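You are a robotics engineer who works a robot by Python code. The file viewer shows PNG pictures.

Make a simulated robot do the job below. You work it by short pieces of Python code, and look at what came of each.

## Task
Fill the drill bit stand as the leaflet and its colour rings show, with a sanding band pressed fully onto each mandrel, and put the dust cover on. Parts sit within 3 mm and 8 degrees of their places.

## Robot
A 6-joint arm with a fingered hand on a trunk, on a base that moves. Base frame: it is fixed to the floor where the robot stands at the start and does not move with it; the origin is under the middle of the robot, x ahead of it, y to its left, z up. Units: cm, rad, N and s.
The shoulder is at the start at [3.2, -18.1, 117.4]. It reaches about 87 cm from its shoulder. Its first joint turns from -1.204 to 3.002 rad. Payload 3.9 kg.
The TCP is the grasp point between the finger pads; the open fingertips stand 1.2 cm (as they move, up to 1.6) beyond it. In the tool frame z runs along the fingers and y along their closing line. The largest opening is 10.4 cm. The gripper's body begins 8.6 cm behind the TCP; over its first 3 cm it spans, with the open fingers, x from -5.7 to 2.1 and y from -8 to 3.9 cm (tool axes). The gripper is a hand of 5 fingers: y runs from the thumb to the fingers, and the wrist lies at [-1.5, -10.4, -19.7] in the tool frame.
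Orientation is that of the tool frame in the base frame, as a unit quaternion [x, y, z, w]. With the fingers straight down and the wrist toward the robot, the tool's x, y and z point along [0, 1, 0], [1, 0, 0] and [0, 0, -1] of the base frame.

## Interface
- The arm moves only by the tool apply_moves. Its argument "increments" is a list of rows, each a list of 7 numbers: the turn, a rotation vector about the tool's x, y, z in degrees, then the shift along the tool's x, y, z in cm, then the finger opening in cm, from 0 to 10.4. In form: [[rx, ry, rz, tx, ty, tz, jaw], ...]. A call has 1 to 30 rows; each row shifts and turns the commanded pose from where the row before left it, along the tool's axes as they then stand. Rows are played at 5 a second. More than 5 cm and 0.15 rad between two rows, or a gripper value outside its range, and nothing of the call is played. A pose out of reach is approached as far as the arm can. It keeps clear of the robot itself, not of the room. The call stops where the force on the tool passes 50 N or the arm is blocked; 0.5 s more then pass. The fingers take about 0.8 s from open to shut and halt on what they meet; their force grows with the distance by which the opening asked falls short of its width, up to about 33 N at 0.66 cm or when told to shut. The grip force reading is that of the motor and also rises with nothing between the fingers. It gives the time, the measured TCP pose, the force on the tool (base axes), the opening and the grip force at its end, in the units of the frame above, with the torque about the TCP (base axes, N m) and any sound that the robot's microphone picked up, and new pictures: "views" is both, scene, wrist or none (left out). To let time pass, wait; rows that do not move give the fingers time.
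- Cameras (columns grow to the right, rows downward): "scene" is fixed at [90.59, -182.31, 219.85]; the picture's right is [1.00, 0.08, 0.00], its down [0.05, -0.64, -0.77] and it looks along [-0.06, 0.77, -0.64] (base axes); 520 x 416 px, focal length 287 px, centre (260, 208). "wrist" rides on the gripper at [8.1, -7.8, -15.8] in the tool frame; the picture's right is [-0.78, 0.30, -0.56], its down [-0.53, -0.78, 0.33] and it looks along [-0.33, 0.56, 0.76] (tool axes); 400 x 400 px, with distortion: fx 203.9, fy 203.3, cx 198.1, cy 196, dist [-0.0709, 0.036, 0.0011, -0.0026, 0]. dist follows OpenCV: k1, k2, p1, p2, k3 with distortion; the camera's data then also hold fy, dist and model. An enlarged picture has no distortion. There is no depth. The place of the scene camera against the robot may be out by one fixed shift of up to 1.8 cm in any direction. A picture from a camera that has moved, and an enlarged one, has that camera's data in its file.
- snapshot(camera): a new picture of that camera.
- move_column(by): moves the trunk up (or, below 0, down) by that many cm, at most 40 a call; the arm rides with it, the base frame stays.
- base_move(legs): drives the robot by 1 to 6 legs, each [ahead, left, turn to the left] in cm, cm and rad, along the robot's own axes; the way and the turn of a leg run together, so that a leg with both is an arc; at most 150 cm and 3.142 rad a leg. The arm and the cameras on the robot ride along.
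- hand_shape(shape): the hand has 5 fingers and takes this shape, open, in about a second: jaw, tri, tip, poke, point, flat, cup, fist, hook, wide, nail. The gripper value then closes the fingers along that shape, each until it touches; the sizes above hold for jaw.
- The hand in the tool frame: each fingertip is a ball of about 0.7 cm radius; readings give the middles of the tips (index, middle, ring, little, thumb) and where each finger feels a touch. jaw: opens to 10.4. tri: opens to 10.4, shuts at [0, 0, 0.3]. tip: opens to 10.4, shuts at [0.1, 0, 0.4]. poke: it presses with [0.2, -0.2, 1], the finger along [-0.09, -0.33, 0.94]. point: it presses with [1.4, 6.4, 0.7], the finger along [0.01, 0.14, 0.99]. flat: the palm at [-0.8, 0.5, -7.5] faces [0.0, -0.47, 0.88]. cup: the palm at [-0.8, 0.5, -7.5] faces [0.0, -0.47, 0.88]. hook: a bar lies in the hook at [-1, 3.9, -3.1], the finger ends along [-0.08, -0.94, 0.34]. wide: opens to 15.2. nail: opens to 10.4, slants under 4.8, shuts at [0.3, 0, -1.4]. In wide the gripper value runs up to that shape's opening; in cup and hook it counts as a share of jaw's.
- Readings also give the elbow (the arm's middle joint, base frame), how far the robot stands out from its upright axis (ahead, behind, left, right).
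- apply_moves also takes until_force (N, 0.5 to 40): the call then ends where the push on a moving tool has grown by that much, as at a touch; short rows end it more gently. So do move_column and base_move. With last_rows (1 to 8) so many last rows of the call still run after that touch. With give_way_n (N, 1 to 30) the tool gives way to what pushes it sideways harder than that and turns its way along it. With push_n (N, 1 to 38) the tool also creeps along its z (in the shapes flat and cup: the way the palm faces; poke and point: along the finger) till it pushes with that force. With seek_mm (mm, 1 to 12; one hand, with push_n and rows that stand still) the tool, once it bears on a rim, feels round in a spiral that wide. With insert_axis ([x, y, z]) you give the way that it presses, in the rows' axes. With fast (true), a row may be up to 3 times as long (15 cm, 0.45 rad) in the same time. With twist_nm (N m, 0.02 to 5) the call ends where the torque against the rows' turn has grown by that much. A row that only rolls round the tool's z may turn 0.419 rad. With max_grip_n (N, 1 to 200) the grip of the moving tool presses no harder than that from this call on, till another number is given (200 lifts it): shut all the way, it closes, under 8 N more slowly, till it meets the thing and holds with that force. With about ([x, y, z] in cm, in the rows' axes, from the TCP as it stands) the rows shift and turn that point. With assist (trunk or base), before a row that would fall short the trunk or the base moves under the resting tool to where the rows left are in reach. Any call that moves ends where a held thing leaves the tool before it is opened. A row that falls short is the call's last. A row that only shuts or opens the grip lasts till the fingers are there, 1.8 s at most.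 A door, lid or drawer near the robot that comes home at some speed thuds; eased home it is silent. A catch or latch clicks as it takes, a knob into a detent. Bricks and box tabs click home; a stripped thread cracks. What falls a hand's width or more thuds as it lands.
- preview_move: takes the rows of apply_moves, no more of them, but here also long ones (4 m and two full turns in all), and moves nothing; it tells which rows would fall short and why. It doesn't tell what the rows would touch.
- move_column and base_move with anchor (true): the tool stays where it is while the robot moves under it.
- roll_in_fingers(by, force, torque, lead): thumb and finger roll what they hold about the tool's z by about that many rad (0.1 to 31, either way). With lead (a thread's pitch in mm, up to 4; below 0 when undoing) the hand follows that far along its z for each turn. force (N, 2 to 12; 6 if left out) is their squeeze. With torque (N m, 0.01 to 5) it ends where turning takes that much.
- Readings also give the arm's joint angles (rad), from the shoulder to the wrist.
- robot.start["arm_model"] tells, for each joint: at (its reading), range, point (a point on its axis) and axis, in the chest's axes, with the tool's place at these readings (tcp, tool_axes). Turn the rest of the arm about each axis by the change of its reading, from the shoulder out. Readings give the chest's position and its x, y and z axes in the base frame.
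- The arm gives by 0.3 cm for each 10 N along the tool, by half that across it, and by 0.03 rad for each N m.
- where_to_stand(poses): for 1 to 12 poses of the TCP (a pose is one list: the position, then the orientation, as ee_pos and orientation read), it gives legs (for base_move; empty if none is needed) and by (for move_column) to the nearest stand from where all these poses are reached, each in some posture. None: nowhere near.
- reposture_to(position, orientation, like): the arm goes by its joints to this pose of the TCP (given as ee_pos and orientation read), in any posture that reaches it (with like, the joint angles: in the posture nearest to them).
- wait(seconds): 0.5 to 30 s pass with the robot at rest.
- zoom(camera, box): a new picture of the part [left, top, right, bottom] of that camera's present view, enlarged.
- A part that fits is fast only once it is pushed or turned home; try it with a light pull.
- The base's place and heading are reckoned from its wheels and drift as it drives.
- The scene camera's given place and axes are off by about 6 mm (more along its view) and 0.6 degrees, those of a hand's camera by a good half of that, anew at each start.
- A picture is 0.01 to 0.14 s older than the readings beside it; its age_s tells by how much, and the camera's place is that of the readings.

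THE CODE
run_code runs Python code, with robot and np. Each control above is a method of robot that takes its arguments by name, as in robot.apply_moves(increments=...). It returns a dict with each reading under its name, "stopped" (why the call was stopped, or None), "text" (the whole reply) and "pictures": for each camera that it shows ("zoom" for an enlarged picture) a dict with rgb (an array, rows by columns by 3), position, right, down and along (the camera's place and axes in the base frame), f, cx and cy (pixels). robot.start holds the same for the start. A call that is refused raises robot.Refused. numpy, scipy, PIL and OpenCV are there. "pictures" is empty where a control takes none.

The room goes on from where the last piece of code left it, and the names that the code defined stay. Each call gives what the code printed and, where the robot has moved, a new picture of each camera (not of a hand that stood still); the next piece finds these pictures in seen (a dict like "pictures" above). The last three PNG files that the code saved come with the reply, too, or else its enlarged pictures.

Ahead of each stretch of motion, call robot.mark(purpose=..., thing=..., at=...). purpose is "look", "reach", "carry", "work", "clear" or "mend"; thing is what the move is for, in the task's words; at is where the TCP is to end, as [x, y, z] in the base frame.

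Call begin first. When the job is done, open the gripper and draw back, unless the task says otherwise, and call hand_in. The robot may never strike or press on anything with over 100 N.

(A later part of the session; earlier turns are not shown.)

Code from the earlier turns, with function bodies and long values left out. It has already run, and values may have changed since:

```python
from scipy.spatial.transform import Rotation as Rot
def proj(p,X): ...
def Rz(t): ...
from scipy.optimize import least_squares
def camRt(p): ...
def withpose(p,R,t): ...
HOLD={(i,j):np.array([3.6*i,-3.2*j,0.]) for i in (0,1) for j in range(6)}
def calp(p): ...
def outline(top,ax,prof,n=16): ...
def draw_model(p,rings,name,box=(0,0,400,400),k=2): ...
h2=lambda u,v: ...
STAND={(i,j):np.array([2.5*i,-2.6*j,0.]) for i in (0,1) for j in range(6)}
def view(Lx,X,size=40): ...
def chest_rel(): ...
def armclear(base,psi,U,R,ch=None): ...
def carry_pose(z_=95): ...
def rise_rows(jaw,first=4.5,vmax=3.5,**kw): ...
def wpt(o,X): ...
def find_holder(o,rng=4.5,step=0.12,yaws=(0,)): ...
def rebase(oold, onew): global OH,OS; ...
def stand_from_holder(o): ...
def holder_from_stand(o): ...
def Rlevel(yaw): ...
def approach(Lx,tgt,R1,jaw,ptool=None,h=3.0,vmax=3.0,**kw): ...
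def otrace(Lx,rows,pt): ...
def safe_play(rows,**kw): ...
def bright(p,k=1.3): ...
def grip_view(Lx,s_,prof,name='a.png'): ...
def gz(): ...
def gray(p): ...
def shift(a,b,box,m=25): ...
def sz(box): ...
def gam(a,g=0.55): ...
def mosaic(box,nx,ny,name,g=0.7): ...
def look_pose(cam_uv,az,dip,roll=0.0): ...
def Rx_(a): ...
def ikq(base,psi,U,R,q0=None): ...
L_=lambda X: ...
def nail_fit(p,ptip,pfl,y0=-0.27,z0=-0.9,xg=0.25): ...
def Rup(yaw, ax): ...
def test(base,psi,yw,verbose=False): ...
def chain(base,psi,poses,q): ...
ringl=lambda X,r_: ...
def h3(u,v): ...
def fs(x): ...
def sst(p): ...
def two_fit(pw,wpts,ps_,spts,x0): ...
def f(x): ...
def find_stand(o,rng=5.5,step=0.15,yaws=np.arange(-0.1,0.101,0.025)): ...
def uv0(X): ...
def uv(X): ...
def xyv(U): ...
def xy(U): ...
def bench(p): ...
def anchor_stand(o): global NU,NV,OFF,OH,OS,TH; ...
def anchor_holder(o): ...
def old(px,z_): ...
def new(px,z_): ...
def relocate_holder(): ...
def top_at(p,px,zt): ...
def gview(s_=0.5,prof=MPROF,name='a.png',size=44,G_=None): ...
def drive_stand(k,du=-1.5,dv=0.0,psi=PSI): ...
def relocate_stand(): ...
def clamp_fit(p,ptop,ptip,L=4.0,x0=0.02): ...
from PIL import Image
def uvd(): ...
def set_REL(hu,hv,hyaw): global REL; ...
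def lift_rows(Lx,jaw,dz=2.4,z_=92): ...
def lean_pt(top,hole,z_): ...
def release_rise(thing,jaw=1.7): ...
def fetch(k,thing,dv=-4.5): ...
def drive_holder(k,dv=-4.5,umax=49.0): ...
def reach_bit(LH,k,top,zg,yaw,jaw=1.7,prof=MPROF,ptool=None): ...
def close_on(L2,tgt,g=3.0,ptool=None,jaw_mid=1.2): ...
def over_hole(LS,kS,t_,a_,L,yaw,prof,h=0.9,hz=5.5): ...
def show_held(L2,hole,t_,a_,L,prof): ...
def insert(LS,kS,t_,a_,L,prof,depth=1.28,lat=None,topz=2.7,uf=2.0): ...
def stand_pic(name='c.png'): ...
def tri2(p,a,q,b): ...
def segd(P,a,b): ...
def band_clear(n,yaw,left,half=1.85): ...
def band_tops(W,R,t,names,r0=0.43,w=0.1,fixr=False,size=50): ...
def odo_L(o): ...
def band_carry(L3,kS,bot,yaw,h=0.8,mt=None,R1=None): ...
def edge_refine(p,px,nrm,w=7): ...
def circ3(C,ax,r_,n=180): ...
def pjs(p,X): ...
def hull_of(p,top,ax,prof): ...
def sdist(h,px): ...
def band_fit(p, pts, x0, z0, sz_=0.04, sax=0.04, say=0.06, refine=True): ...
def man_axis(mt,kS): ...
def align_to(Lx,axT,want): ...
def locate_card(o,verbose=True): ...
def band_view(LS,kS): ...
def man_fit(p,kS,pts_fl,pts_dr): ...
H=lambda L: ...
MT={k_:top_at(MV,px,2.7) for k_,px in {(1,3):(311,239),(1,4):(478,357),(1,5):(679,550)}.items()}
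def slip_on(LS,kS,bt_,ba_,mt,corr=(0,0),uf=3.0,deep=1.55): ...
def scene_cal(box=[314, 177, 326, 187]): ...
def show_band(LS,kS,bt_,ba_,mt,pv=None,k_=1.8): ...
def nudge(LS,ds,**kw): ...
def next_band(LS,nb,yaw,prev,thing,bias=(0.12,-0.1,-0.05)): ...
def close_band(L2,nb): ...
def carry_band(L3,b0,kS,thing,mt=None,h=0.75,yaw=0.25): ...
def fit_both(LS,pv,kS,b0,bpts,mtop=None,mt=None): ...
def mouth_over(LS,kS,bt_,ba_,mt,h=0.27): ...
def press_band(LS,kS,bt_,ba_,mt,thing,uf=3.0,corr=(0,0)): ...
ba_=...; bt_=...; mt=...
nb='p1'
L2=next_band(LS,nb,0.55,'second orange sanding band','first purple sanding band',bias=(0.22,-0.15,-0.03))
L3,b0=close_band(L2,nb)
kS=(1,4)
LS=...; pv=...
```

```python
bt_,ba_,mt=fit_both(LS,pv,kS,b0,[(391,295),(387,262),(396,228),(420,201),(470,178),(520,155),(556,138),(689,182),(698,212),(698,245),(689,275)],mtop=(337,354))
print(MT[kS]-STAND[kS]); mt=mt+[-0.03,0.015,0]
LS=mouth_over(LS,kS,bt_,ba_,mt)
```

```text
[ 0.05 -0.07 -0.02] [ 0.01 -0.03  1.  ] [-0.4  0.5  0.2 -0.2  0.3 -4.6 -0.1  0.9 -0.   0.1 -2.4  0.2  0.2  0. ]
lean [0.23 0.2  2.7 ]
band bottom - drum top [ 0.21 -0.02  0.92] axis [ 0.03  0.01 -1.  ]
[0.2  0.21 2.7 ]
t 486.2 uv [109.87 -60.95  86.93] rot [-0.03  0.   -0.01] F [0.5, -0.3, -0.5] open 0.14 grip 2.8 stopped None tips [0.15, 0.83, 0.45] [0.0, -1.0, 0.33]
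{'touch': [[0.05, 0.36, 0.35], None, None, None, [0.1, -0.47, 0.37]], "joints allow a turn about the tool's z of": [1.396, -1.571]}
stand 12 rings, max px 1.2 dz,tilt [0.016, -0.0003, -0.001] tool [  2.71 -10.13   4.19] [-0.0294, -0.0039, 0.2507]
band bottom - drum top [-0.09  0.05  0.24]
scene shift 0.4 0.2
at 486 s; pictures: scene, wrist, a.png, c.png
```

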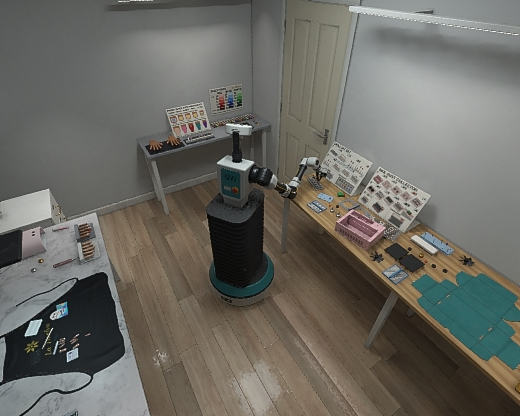

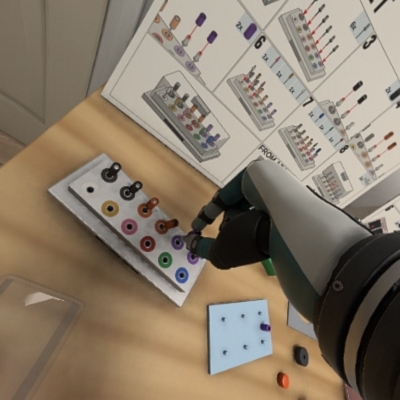

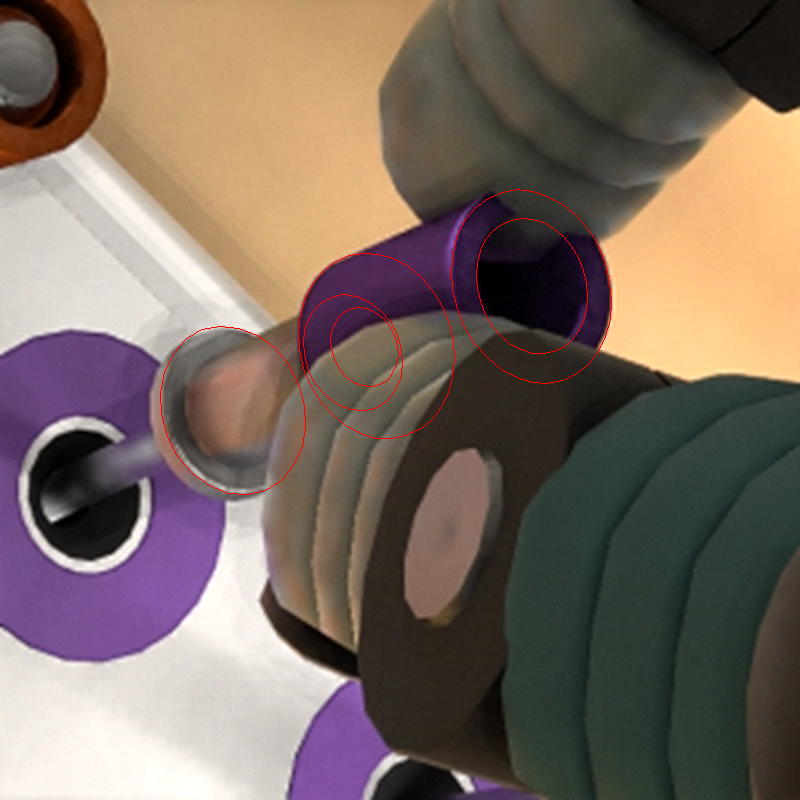

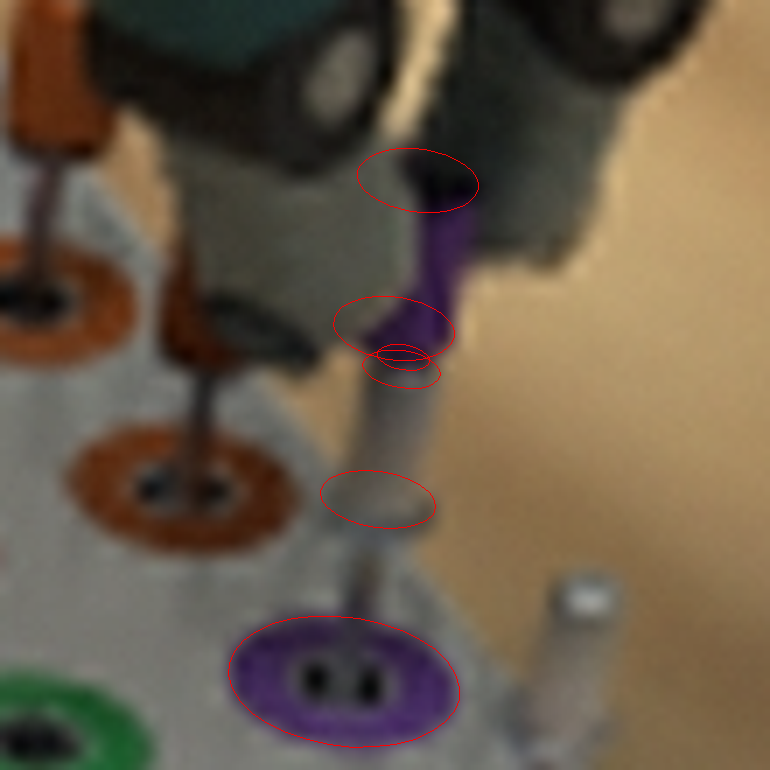

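```python
LS,r=press_band(LS,kS,bt_,ba_,mt,'first purple sanding band',corr=(-0.02,0))
```

```text
t 489.0 uv [109.87 -60.99  85.42] rot [-0.03 -0.   -0.01] F [0.2, 0.1, 2.9] open 0.17 grip 2.7 stopped stopped in row 10: the force on the tool changed by as much as was asked; the commanded pose now lies on the row's line, as far along as the tool got tips [0.15, 0.83, 0.45] [0.0, -1.0, 0.33]
{'touch': [[0.06, 0.43, 0.38], None, None, None, [0.0, -0.5, 0.36]], "joints allow a turn about the tool's z of": [1.396, -1.396], 'heard': 'snap', 'stopped in row 10': "the force on the tool changed by as much as was asked; the commanded pose now lies on the row's line, as far along as the tool got"}
stand 10 rings, max px 0.18 dz,tilt [0.0085, -0.0002, -0.0018] tool [  2.74 -10.21   2.65] [-0.0293, -0.0058, 0.2501]
band bottom (if no slip) [0.14 0.18 1.4 ] HEARD snap
at 489 s; pictures: scene, wrist, a.png
```

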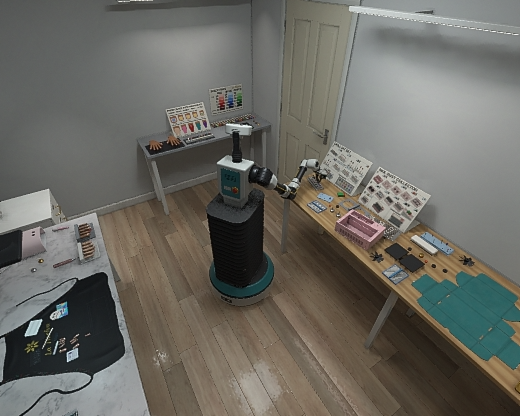

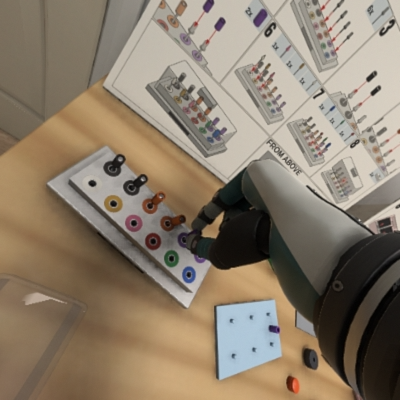

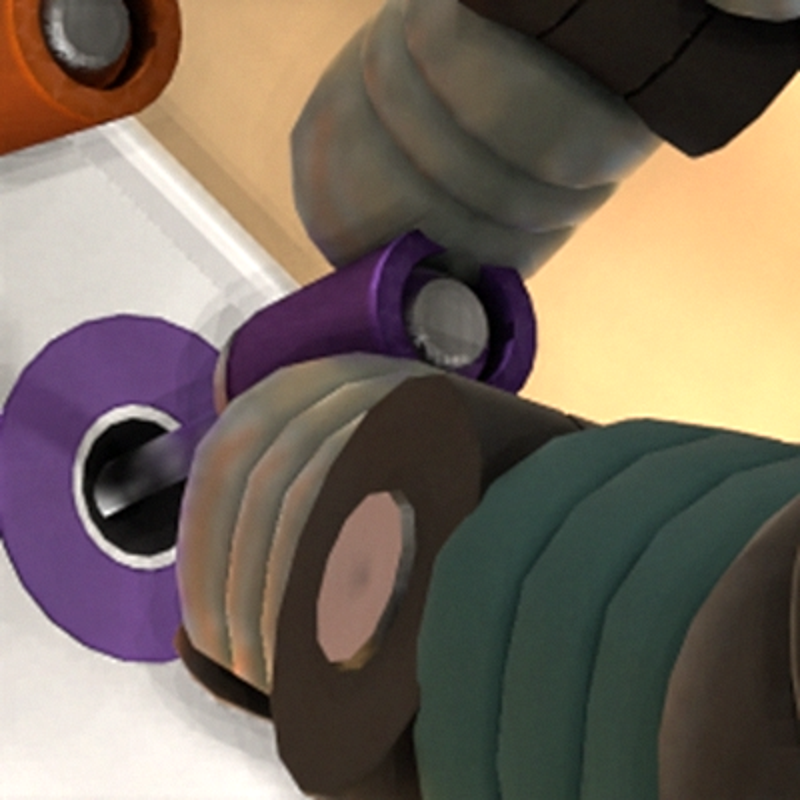

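```python
nb='p2'
L2=next_band(LS,nb,-0.1,'first purple sanding band','second purple sanding band',bias=(0.2,-0.2,0.0))
```

```text
[[2.7, -10.3, 3.7], [2.7, -11.4, 5.5], [2.8, -14.0, 6.6], [2.8, -17.3, 6.9], [2.9, -20.7, 6.7], [3.0, -24.1, 6.0], [3.0, -27.1, 4.8], [3.0, -28.9, 2.7], [3.0, -29.2, 0.5], [3.0, -29.2, -0.4], [3.0, -29.2, -0.9]]
t 493.0 uv [105.41 -79.76  81.95] rot [ 0.01  0.   -0.36] F [-0.4, 0.2, 0.3] open 1.38 grip 0.0 stopped None tips [0.03, 1.48, 0.47] [0.02, -1.71, 0.34]
{"joints allow a turn about the tool's z of": [1.745, -1.92]}
card 1 bands, max px 0.0 shift [-0.073, 0.083, -0.0, 0.0, 0.0, -0.0]
off [ 0.2  -0.09 -0.19]
at 493 s; pictures: scene, wrist, a.png
```

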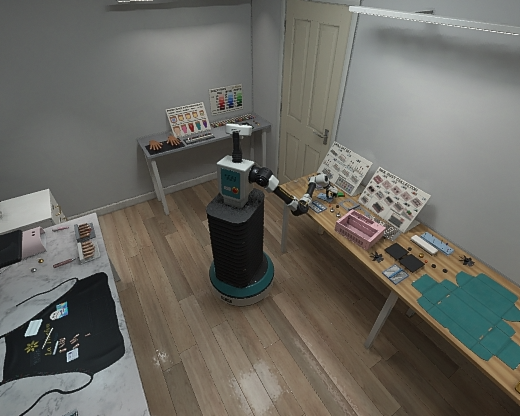

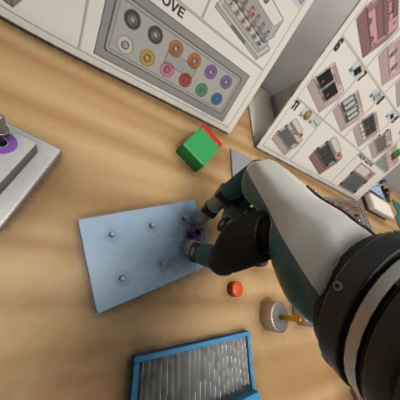

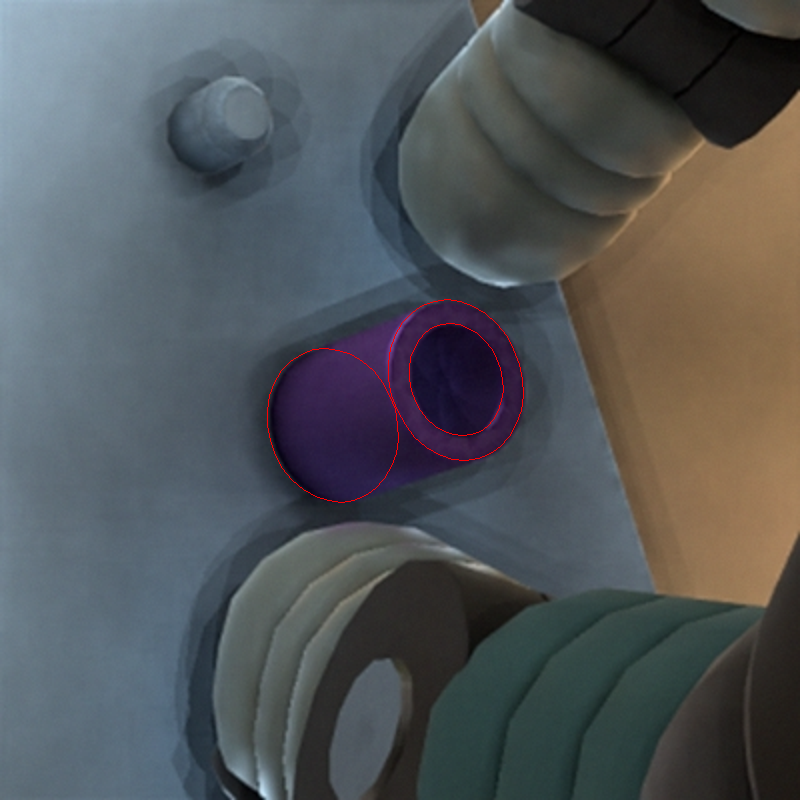

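```python
sh=L2['Rt']@np.array([-0.046,0.044,0.09]); L2['tt']=L2['tt']-sh; L2['t']=L2['t']-sh
L3,b0=close_band(L2,nb)
kS=(1,5)
if abs(b0[0]-0.05)<0.15: LS,pv=carry_band(L3,b0,kS,'second purple sanding band',mt=MT[kS]+[-0.1,0.2,0])
```

```text
t 494.4 uv [105.36 -79.41  81.93] rot [ 0.01  0.   -0.36] F [0.4, 0.1, -0.1] open 0.15 grip 2.7 stopped None tips [0.19, 0.78, 0.47] [0.02, -1.05, 0.35]
{'mean force': [-0.09, -0.16, 0.08], 'touch': [[0.09, 0.33, 0.42], None, None, None, [-0.07, -0.5, 0.38]], "joints allow a turn about the tool's z of": [1.745, -1.92]}
by dead reckoning
band top was at (tool) [ 0.04 -0.03  0.  ]
[ 0.01 -0.08  0.  ]
[[2.7, -29.0, -0.5], [2.7, -28.5, 1.6], [2.6, -27.0, 3.7], [2.6, -24.3, 5.2], [2.6, -21.1, 5.9], [2.6, -18.1, 6.0], [2.6, -15.4, 5.6], [2.6, -13.5, 4.7], [2.6, -13.0, 3.4]]
t 496.7 uv [109.2  -63.93  87.34] rot [-0.01 -0.06 -0.01] F [0.3, -0.2, -0.4] open 0.15 grip 2.5 stopped None tips [0.19, 0.78, 0.47] [0.02, -1.05, 0.35]
{'touch': [[0.13, 0.26, 0.34], None, None, None, [0.03, -0.49, 0.36]], "joints allow a turn about the tool's z of": [1.571, -1.745]}
stand 12 rings, max px 0.13 dz,tilt [0.0395, -0.0006, -0.0009] tool [  2.82 -13.12   4.73] [0.0048, -0.0594, 0.2476]
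at 497 s; pictures: scene, wrist, b.png, a.png
```

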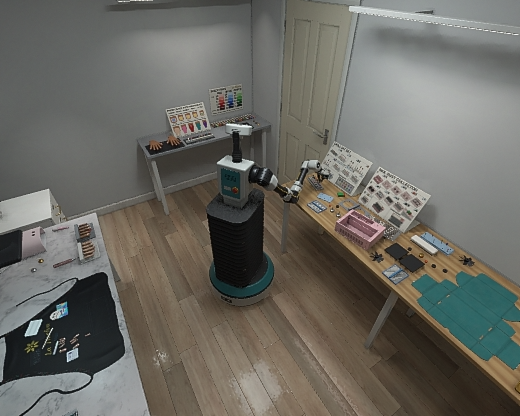

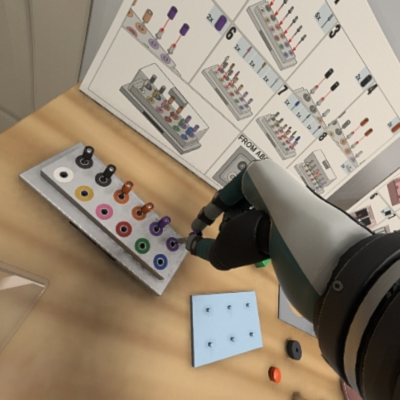

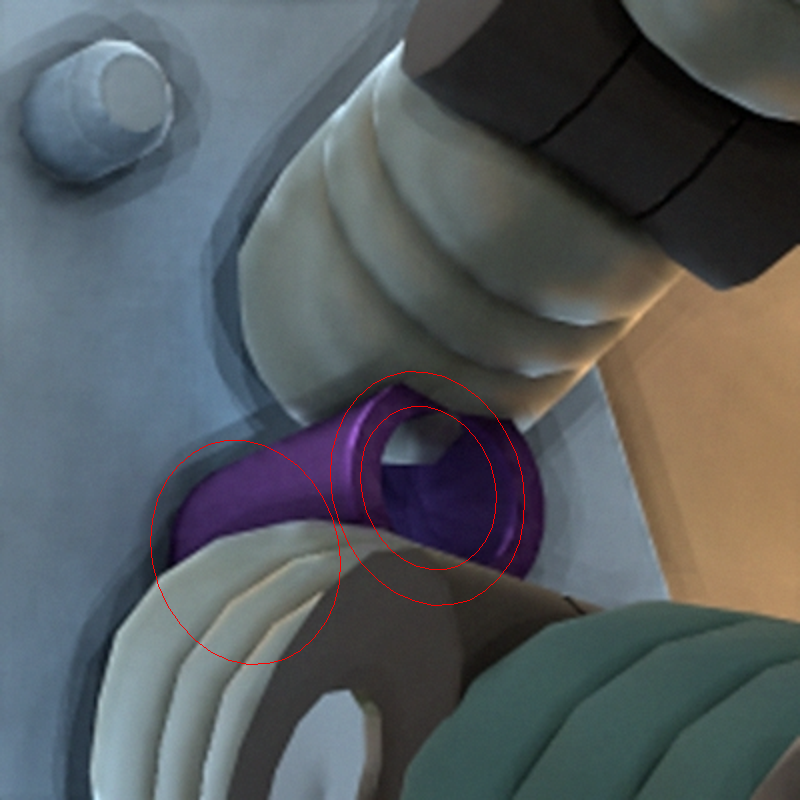

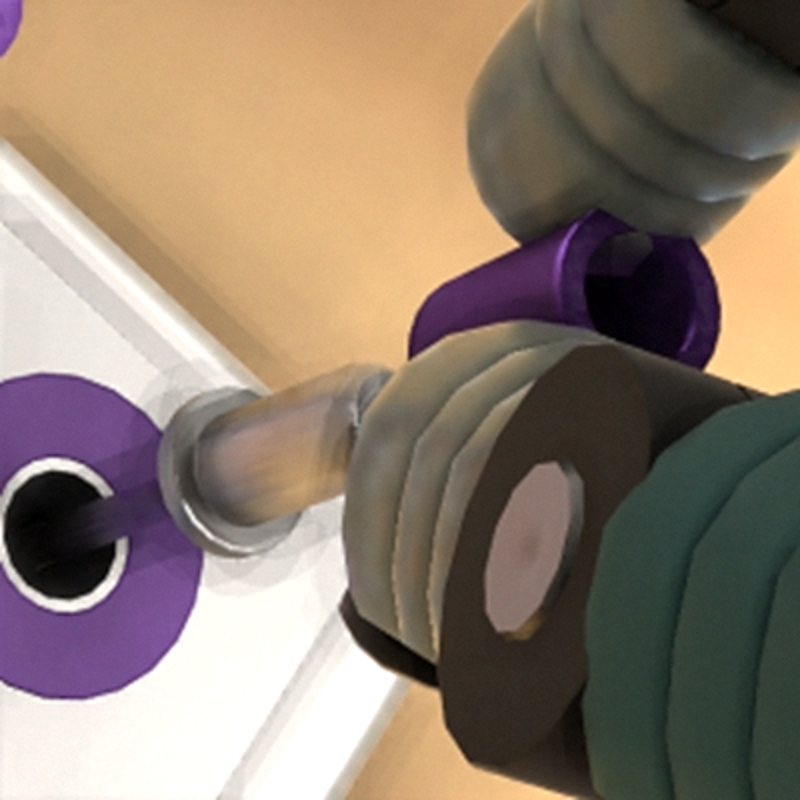

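```python
mt2,res=man_fit(pv,kS,H([(222,387),(190,400),(166,430),(158,470),(166,510),(190,542),(228,558),(262,554)]),H([(290,388),(330,372),(330,500),(365,362)])); print(mt2-STAND[kS],np.round(res,1),MT[kS]-STAND[kS])
bt_,ba_,mt=fit_both(LS,pv,kS,b0+[0,0,-0.04],[(409,352),(412,325),(424,300),(445,283),(490,261),(540,237),(578,219),(704,255),(716,285),(719,318),(711,355)],mt=0.5*(mt2+MT[kS])+[-0.03,0.015,0])
LS=mouth_over(LS,kS,bt_,ba_,mt)
```

```text
[ 0.23 -0.24  2.7 ] [ 0.1 -0.4 -1.3 -0.3  1.   0.5 -1.1  0.3  1.4  1.7  0.8 -0.5  0.5 -0.5] [ 0.22 -0.2   2.7 ]
[-0.09 -0.1  -0.04] [ 0.01 -0.04  1.  ] [ 0.6 -0.1 -0.3 -0.2  1.8 -3.3 -0.3  1.2 -0.   0.2 -4.3  0.1  0.2 -0.2]
lean [ 0.19 -0.21  2.7 ]
band bottom - drum top [ 0.07 -0.01  0.8 ] axis [ 0.02  0.01 -1.  ]
t 497.7 uv [109.42 -63.9   86.87] rot [-0.01 -0.06 -0.01] F [-0.6, -0.1, -0.1] open 0.15 grip 2.3 stopped None tips [0.19, 0.78, 0.47] [0.02, -1.05, 0.35]
{'touch': [[0.11, 0.28, 0.42], None, None, None, [-0.01, -0.46, 0.38]], "joints allow a turn about the tool's z of": [1.571, -1.745]}
stand 12 rings, max px 0.11 dz,tilt [0.0005, 0.0, -0.0003] tool [  2.81 -13.05   4.11] [0.0044, -0.0601, 0.2468]
band bottom - drum top [0.06 0.06 0.17]
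scene shift 0.4 0.2
at 498 s; pictures: scene, wrist, a.png, c.png
```

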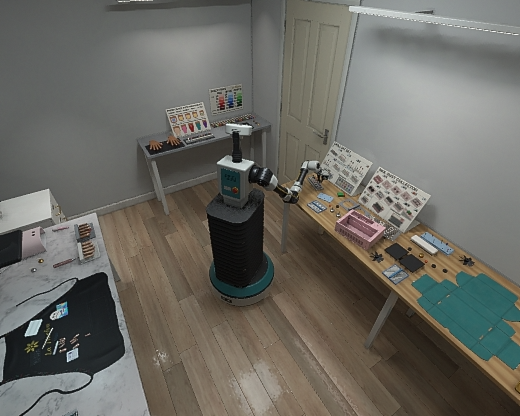

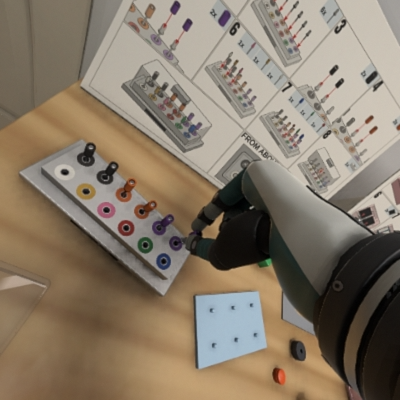

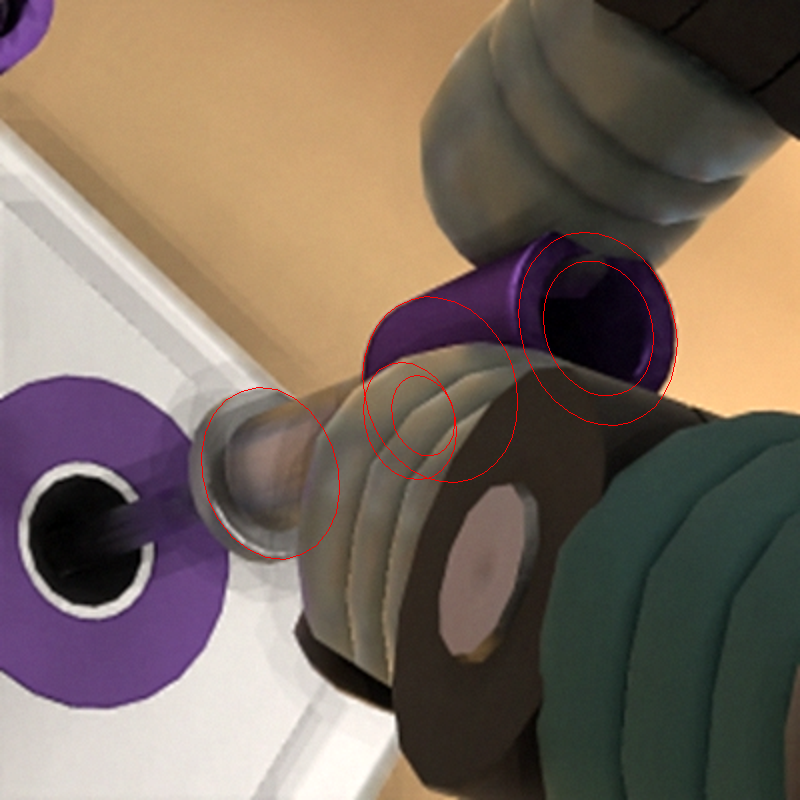

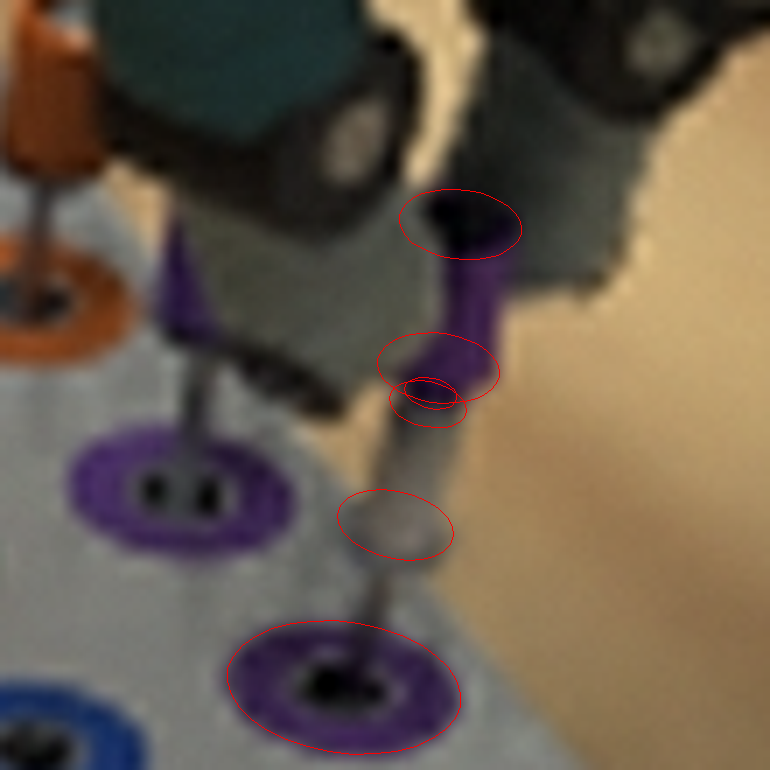

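```python
LS,r=press_band(LS,kS,bt_,ba_,mt,'second purple sanding band',corr=(0.01,0))
```

```text
t 500.5 uv [109.09 -63.75  85.2 ] rot [-0.01 -0.06 -0.01] F [0.6, -0.5, 2.1] open 0.19 grip 2.3 stopped stopped in row 10: the force on the tool changed by as much as was asked; the commanded pose now lies on the row's line, as far along as the tool got tips [0.19, 0.78, 0.47] [0.02, -1.05, 0.35]
{'touch': [[0.1, 0.28, 0.45], None, None, None, [-0.02, -0.52, 0.36]], "joints allow a turn about the tool's z of": [1.571, -1.745], 'heard': 'snap', 'stopped in row 10': "the force on the tool changed by as much as was asked; the commanded pose now lies on the row's line, as far along as the tool got"}
stand 12 rings, max px 0.1 dz,tilt [0.1098, -0.0009, -0.0023] tool [  2.65 -12.98   2.6 ] [0.0044, -0.0617, 0.2469]
band bottom (if no slip) [ 0.1  -0.08  1.36] HEARD snap
at 501 s; pictures: scene, wrist, a.png
```

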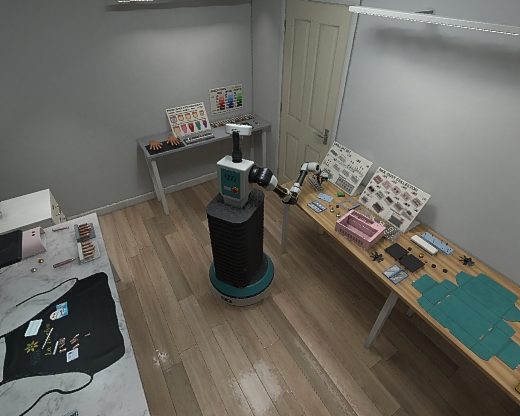

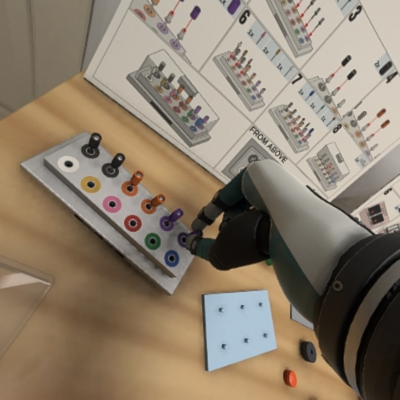

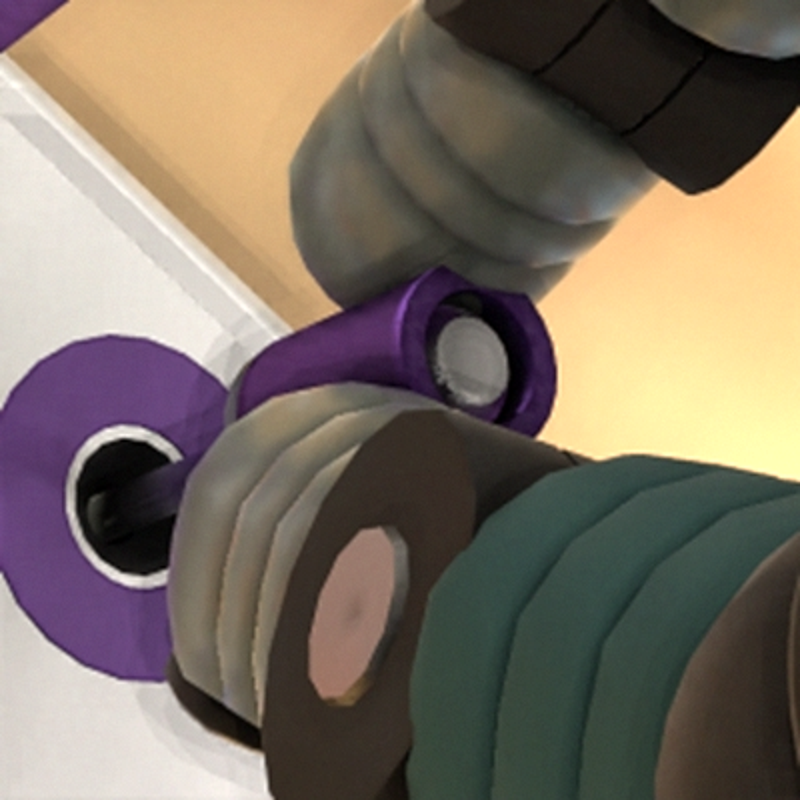

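```python
SH0=sz([416,230,452,259]); Image.fromarray(SH0['rgb']).resize((1040,int(1040*SH0['rgb'].shape[0]/SH0['rgb'].shape[1])),Image.BICUBIC).save('b.png')
r=release_rise('second purple sanding band')
k=(0,2)
LH,pv=fetch(k,'white bit',dv=-5.5)
draw_model(bright(pv,1.2),[],'a.png'); stand_pic()
```

```text
t 503.6 uv [108.37 -82.61  94.98] rot [-0.    0.    0.03] F [0.0, 0.7, 0.4] open 1.56 grip 0.0 stopped None tips [0.04, 1.6, 0.35] [-0.03, -1.66, 0.27]
{"joints allow a turn about the tool's z of": [1.92, -1.396]}
t 511.4 uv [ 125.6  -157.83   95.13] rot [-0.    0.    0.35] F [-0.2, 1.0, 0.2] open 1.56 grip 0.1 stopped None tips [0.04, 1.6, 0.35] [-0.03, -1.66, 0.27]
base (array([  48.54, -157.28]), np.float64(0.886))
holder 12 holes, max px 0.14 dz,tilt [-0.1213, -0.0006, 0.0001] tool [ -3.78 -12.02  13.34] [-0.0004, 0.0007, 0.3782]
score 6.74 holder moved in odometry by [-2.23 -1.65] -0.017
base (array([  50.96, -156.96]), np.float64(0.903))
at 511 s; pictures: scene, wrist, b.png, a.png, c.png
```

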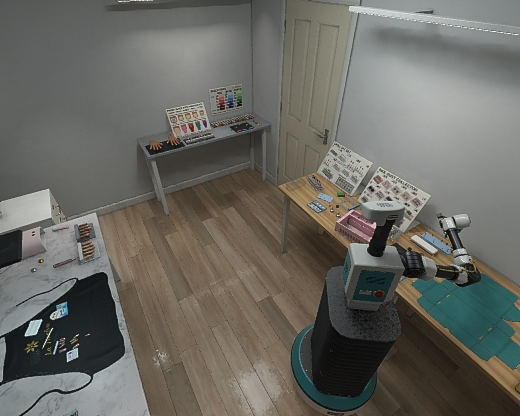

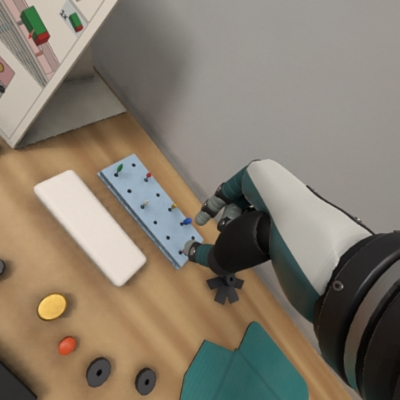

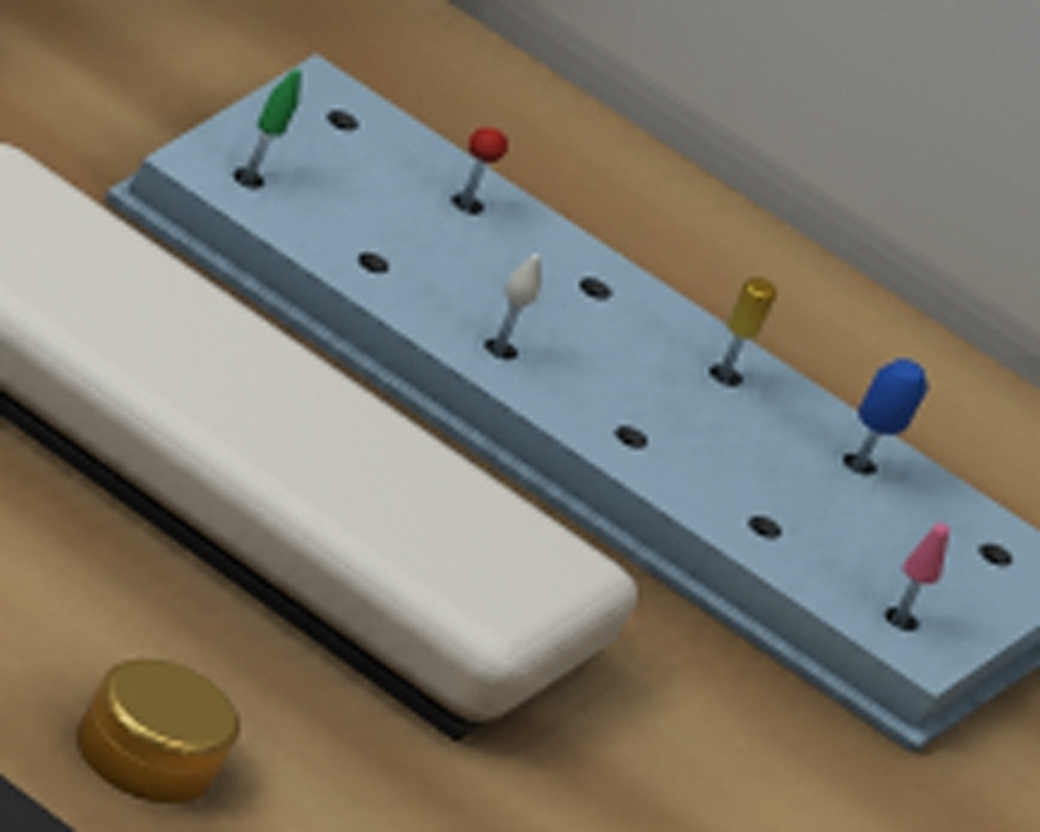

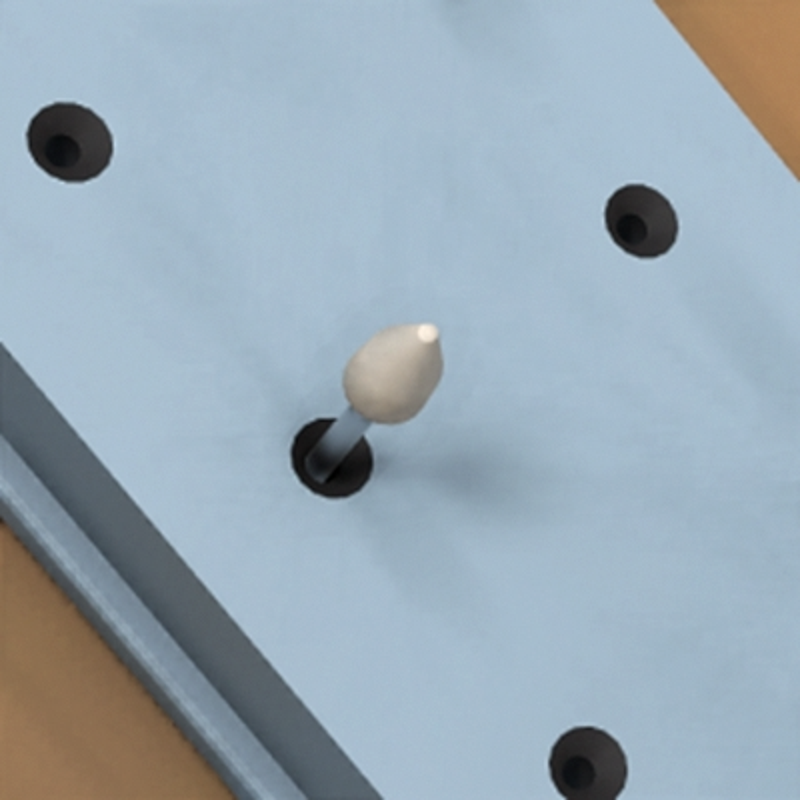

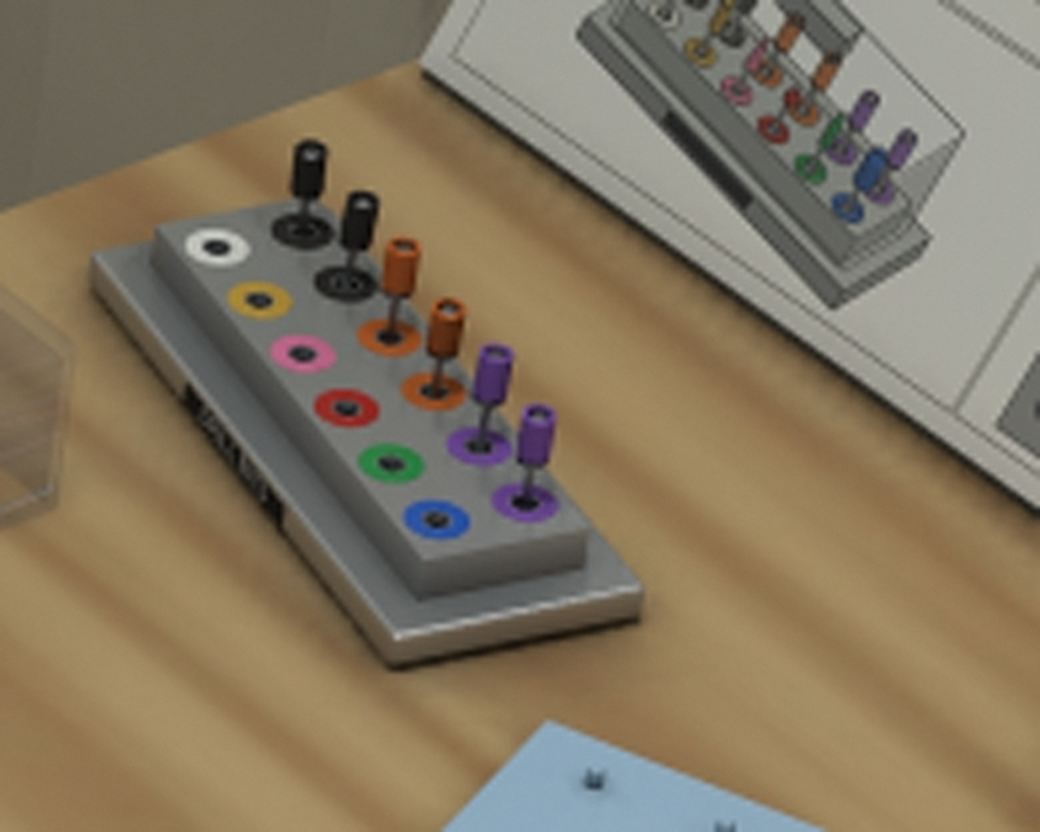

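```python
pk={(0,0):(249,178),(1,0):(342,120),(0,1):(373,263),(1,1):(468,204),(0,2):(501,349),(1,2):(595,289),(0,3):(631,437),(1,3):(726,375),(0,4):(765,526),(1,4):(860,463),(0,5):(901,619),(1,5):(995,554)}
Rs,ts=camRt(sst(SH0)); Ro=Rz(0.2487).as_matrix(); R0=Ro.T@Rs; t0=Ro.T@(ts-np.array([43.28,-85.39,-1.13]))
def f(x):
    q=withpose(SH0,Rot.from_rotvec(x[3:]).as_matrix()@R0,Rot.from_rotvec(x[3:]).apply(t0)+x[:3]); return np.r_[np.concatenate([proj(q,HOLD[k_])-h2(*pk[k_]) for k_ in pk])/0.3,x[3:5]/0.01,x[2]/1]
s=least_squares(f,np.zeros(6)); SHp=withpose(SH0,Rot.from_rotvec(s.x[3:]).as_matrix()@R0,Rot.from_rotvec(s.x[3:]).apply(t0)+s.x[:3]); print(np.round(s.x,3),np.abs(s.fun).max()*0.3)
BIT={'white':(0,2),'gold':(1,3),'pink':(0,5),'red':(1,1),'green':(0,0),'blue':(1,4)}
V={n:view(LH,HOLD[k_]+[0,0,1.5],20) for n,k_ in BIT.items()}
ims=[bright(V[n],1.2)['rgb'] for n in BIT]
Image.fromarray(np.vstack([np.hstack(ims[:3]),np.hstack(ims[3:])])).save('a.png')
```

```text
[-0.58 -0.15  0.48 -0.    0.   -0.  ] 0.43000687056928655
at 511 s; pictures: a.png
```

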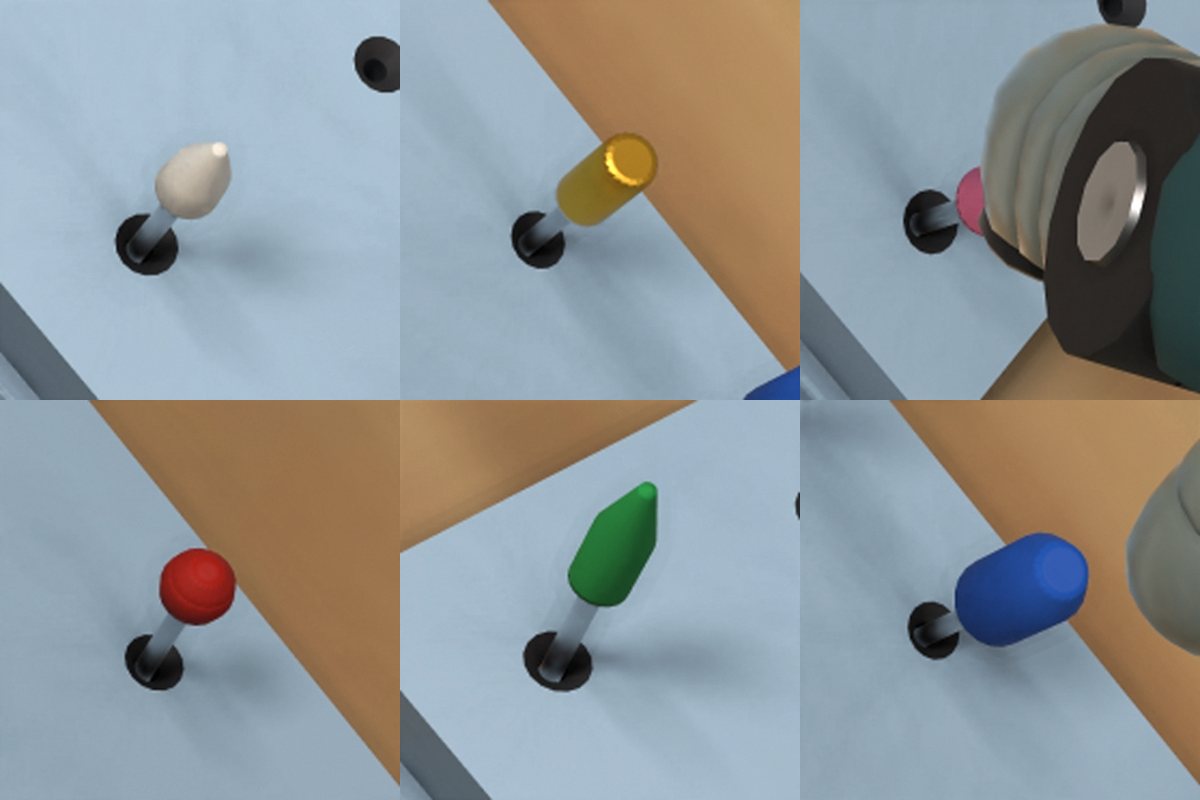

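```python
wpx={'white':(219,149),'gold':(231,159),'red':(198,186),'green':(247,90),'blue':(262,172)}
spx={'white':(536,258),'gold':(760,288),'red':(488,145),'green':(296,73),'blue':(908,369),'pink':(941,528)}
TOP={}
for n in wpx:
    TOP[n],e=tri2(V[n],np.array(wpx[n])-0.5,SHp,h2(*spx[n])); print(n,TOP[n]-HOLD[BIT[n]],round(e,3))
PROF={'white':[(0,0.07),(0.5,0.26),(0.85,0.35),(1.1,0.3),(1.3,0.16),(1.32,0.118)],
      'gold':[(0,0.23),(0.06,0.3),(1.3,0.3),(1.32,0.118)],
      'red':[(-0.31,0.1),(-0.18,0.28),(0,0.34),(0.18,0.28),(0.31,0.118)],
      'green':[(0,0.07),(0.7,0.29),(1.5,0.29),(1.52,0.118)],
      'blue':[(0,0.25),(0.25,0.46),(1.3,0.46),(1.4,0.35),(1.42,0.118)],
      'pink':[(0,0.14),(1.25,0.36),(1.3,0.3),(1.32,0.118)]}
def bit_axis(n): d=HOLD[BIT[n]]+[0,0,-0.75]-TOP[n]; return d/np.linalg.norm(d)
ims=[];rings=[]
for n in wpx:
    o_=outline(TOP[n],bit_axis(n),PROF[n],n=24); rings+=o_
    draw_model(bright(V[n],1.2),o_,'a.png',box=(80,50,320,290),k=2); ims.append(np.array(Image.open('a.png')))
Image.fromarray(np.vstack([np.hstack(ims[:3]),np.hstack(ims[3:]+[ims[0]*0])])).save('a.png')
draw_model(SHp,rings,'b.png',box=(100,20,500,330),k=3)
```

```text
white [-0.21  0.23  2.89] 0.026
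gold [-0.2   0.23  2.75] 0.015
red [-0.14  0.17  1.86] 0.001
green [0.28 0.25 3.11] 0.01
blue [-0.3   0.07  3.19] 0.006
at 511 s; pictures: a.png, b.png
```

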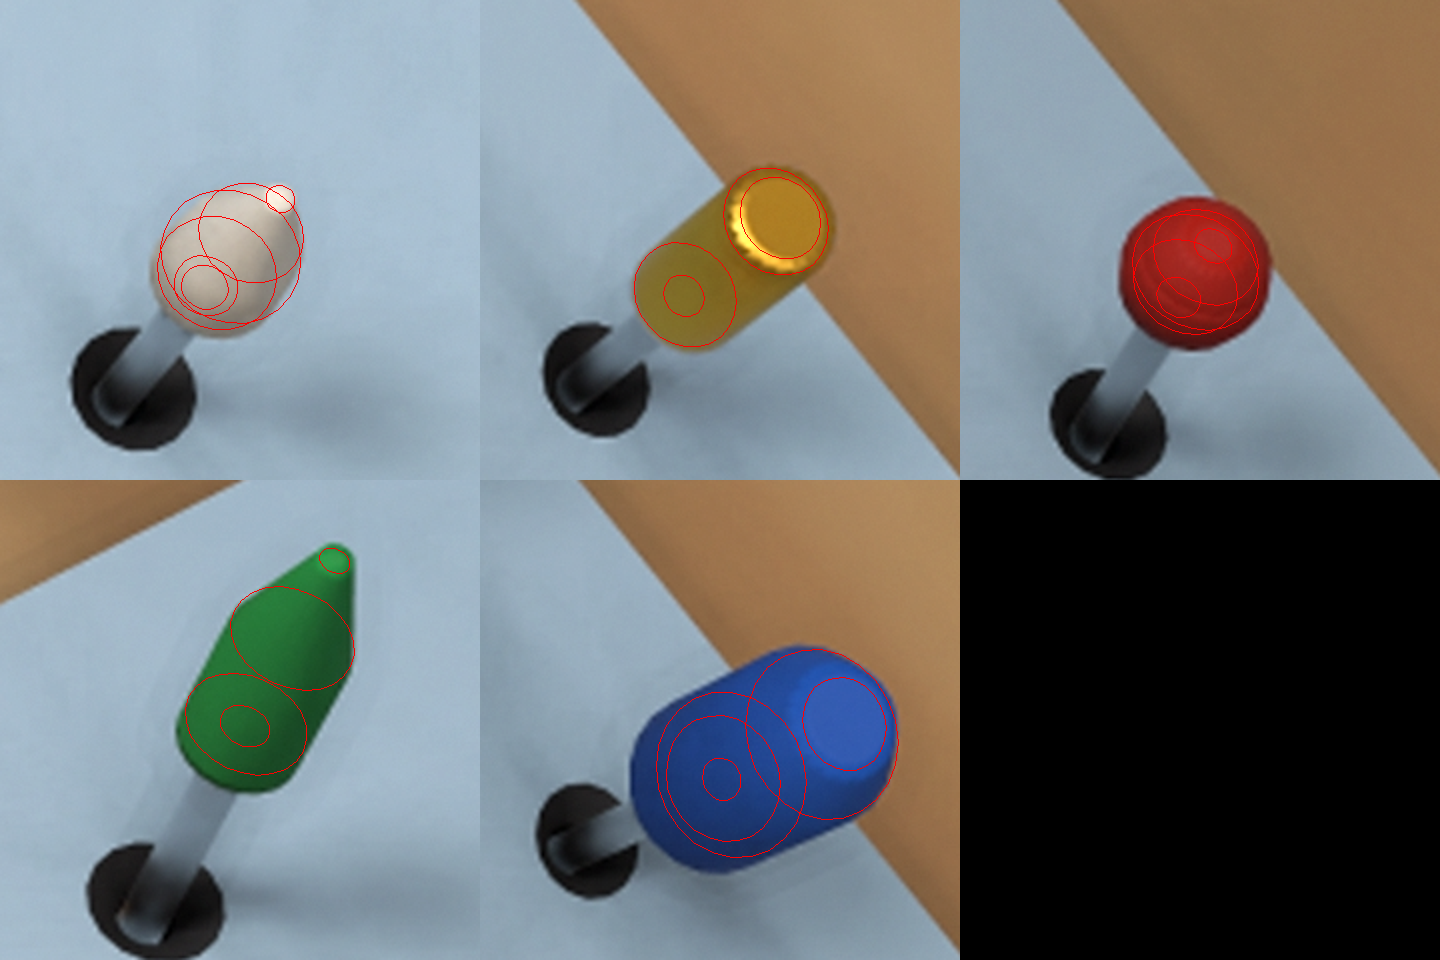

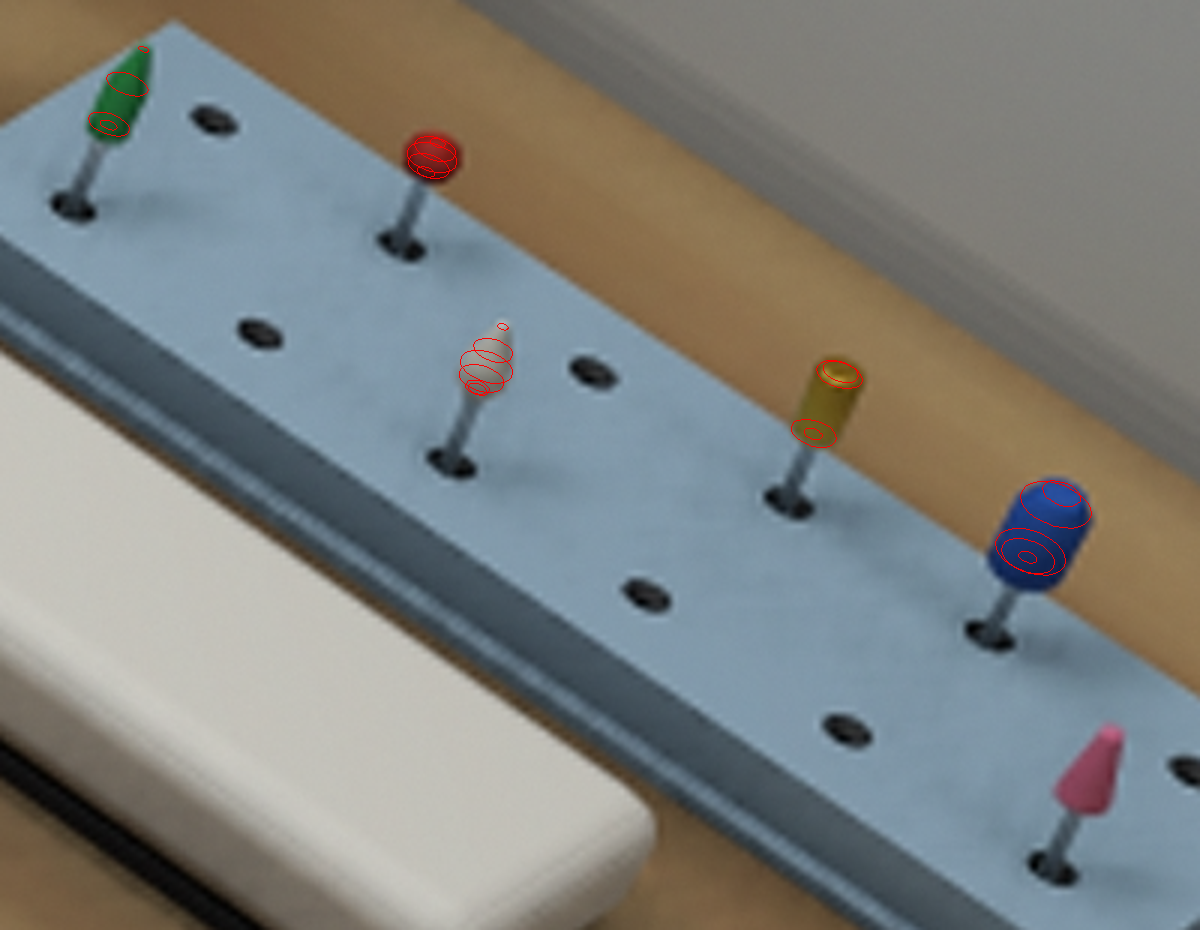

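```python
PROF.update({'white':[(0,0.07),(0.55,0.26),(1.0,0.35),(1.25,0.32),(1.47,0.16)],'red':[(-0.38,0.12),(-0.2,0.35),(0,0.4),(0.2,0.35),(0.4,0.118)],
 'green':[(0,0.08),(0.72,0.3),(1.68,0.3)],'blue':[(0,0.26),(0.3,0.48),(1.62,0.48),(1.77,0.35)],'gold':[(0,0.23),(0.06,0.31),(1.33,0.31)]})
nm='white'; k=BIT[nm]
L2,pv,tgt=reach_bit(LH,k,TOP[nm],1.88,0.42,prof=PROF[nm])
```

```text
lean [-0.21  0.23  2.89]
t 513.9 uv [ 131.56 -150.58   83.93] rot [-0.    0.    0.41] F [0.3, 0.3, 0.0] open 1.56 grip 0.0 stopped None tips [0.04, 1.6, 0.35] [-0.03, -1.66, 0.27]
{"joints allow a turn about the tool's z of": [1.396, -0.873]}
holder 8 holes, max px 0.09 dz,tilt [-0.1261, -0.0011, 0.0014] tool [-0.13 -6.32  2.16] [-0.0009, -0.0017, 0.4224]
grip point off (tool axes) [ 0.05  0.02 -0.07]
[0.04, 1.6, 0.35] [-0.03, -1.66, 0.27]
at 514 s; pictures: scene, wrist, a.png
```

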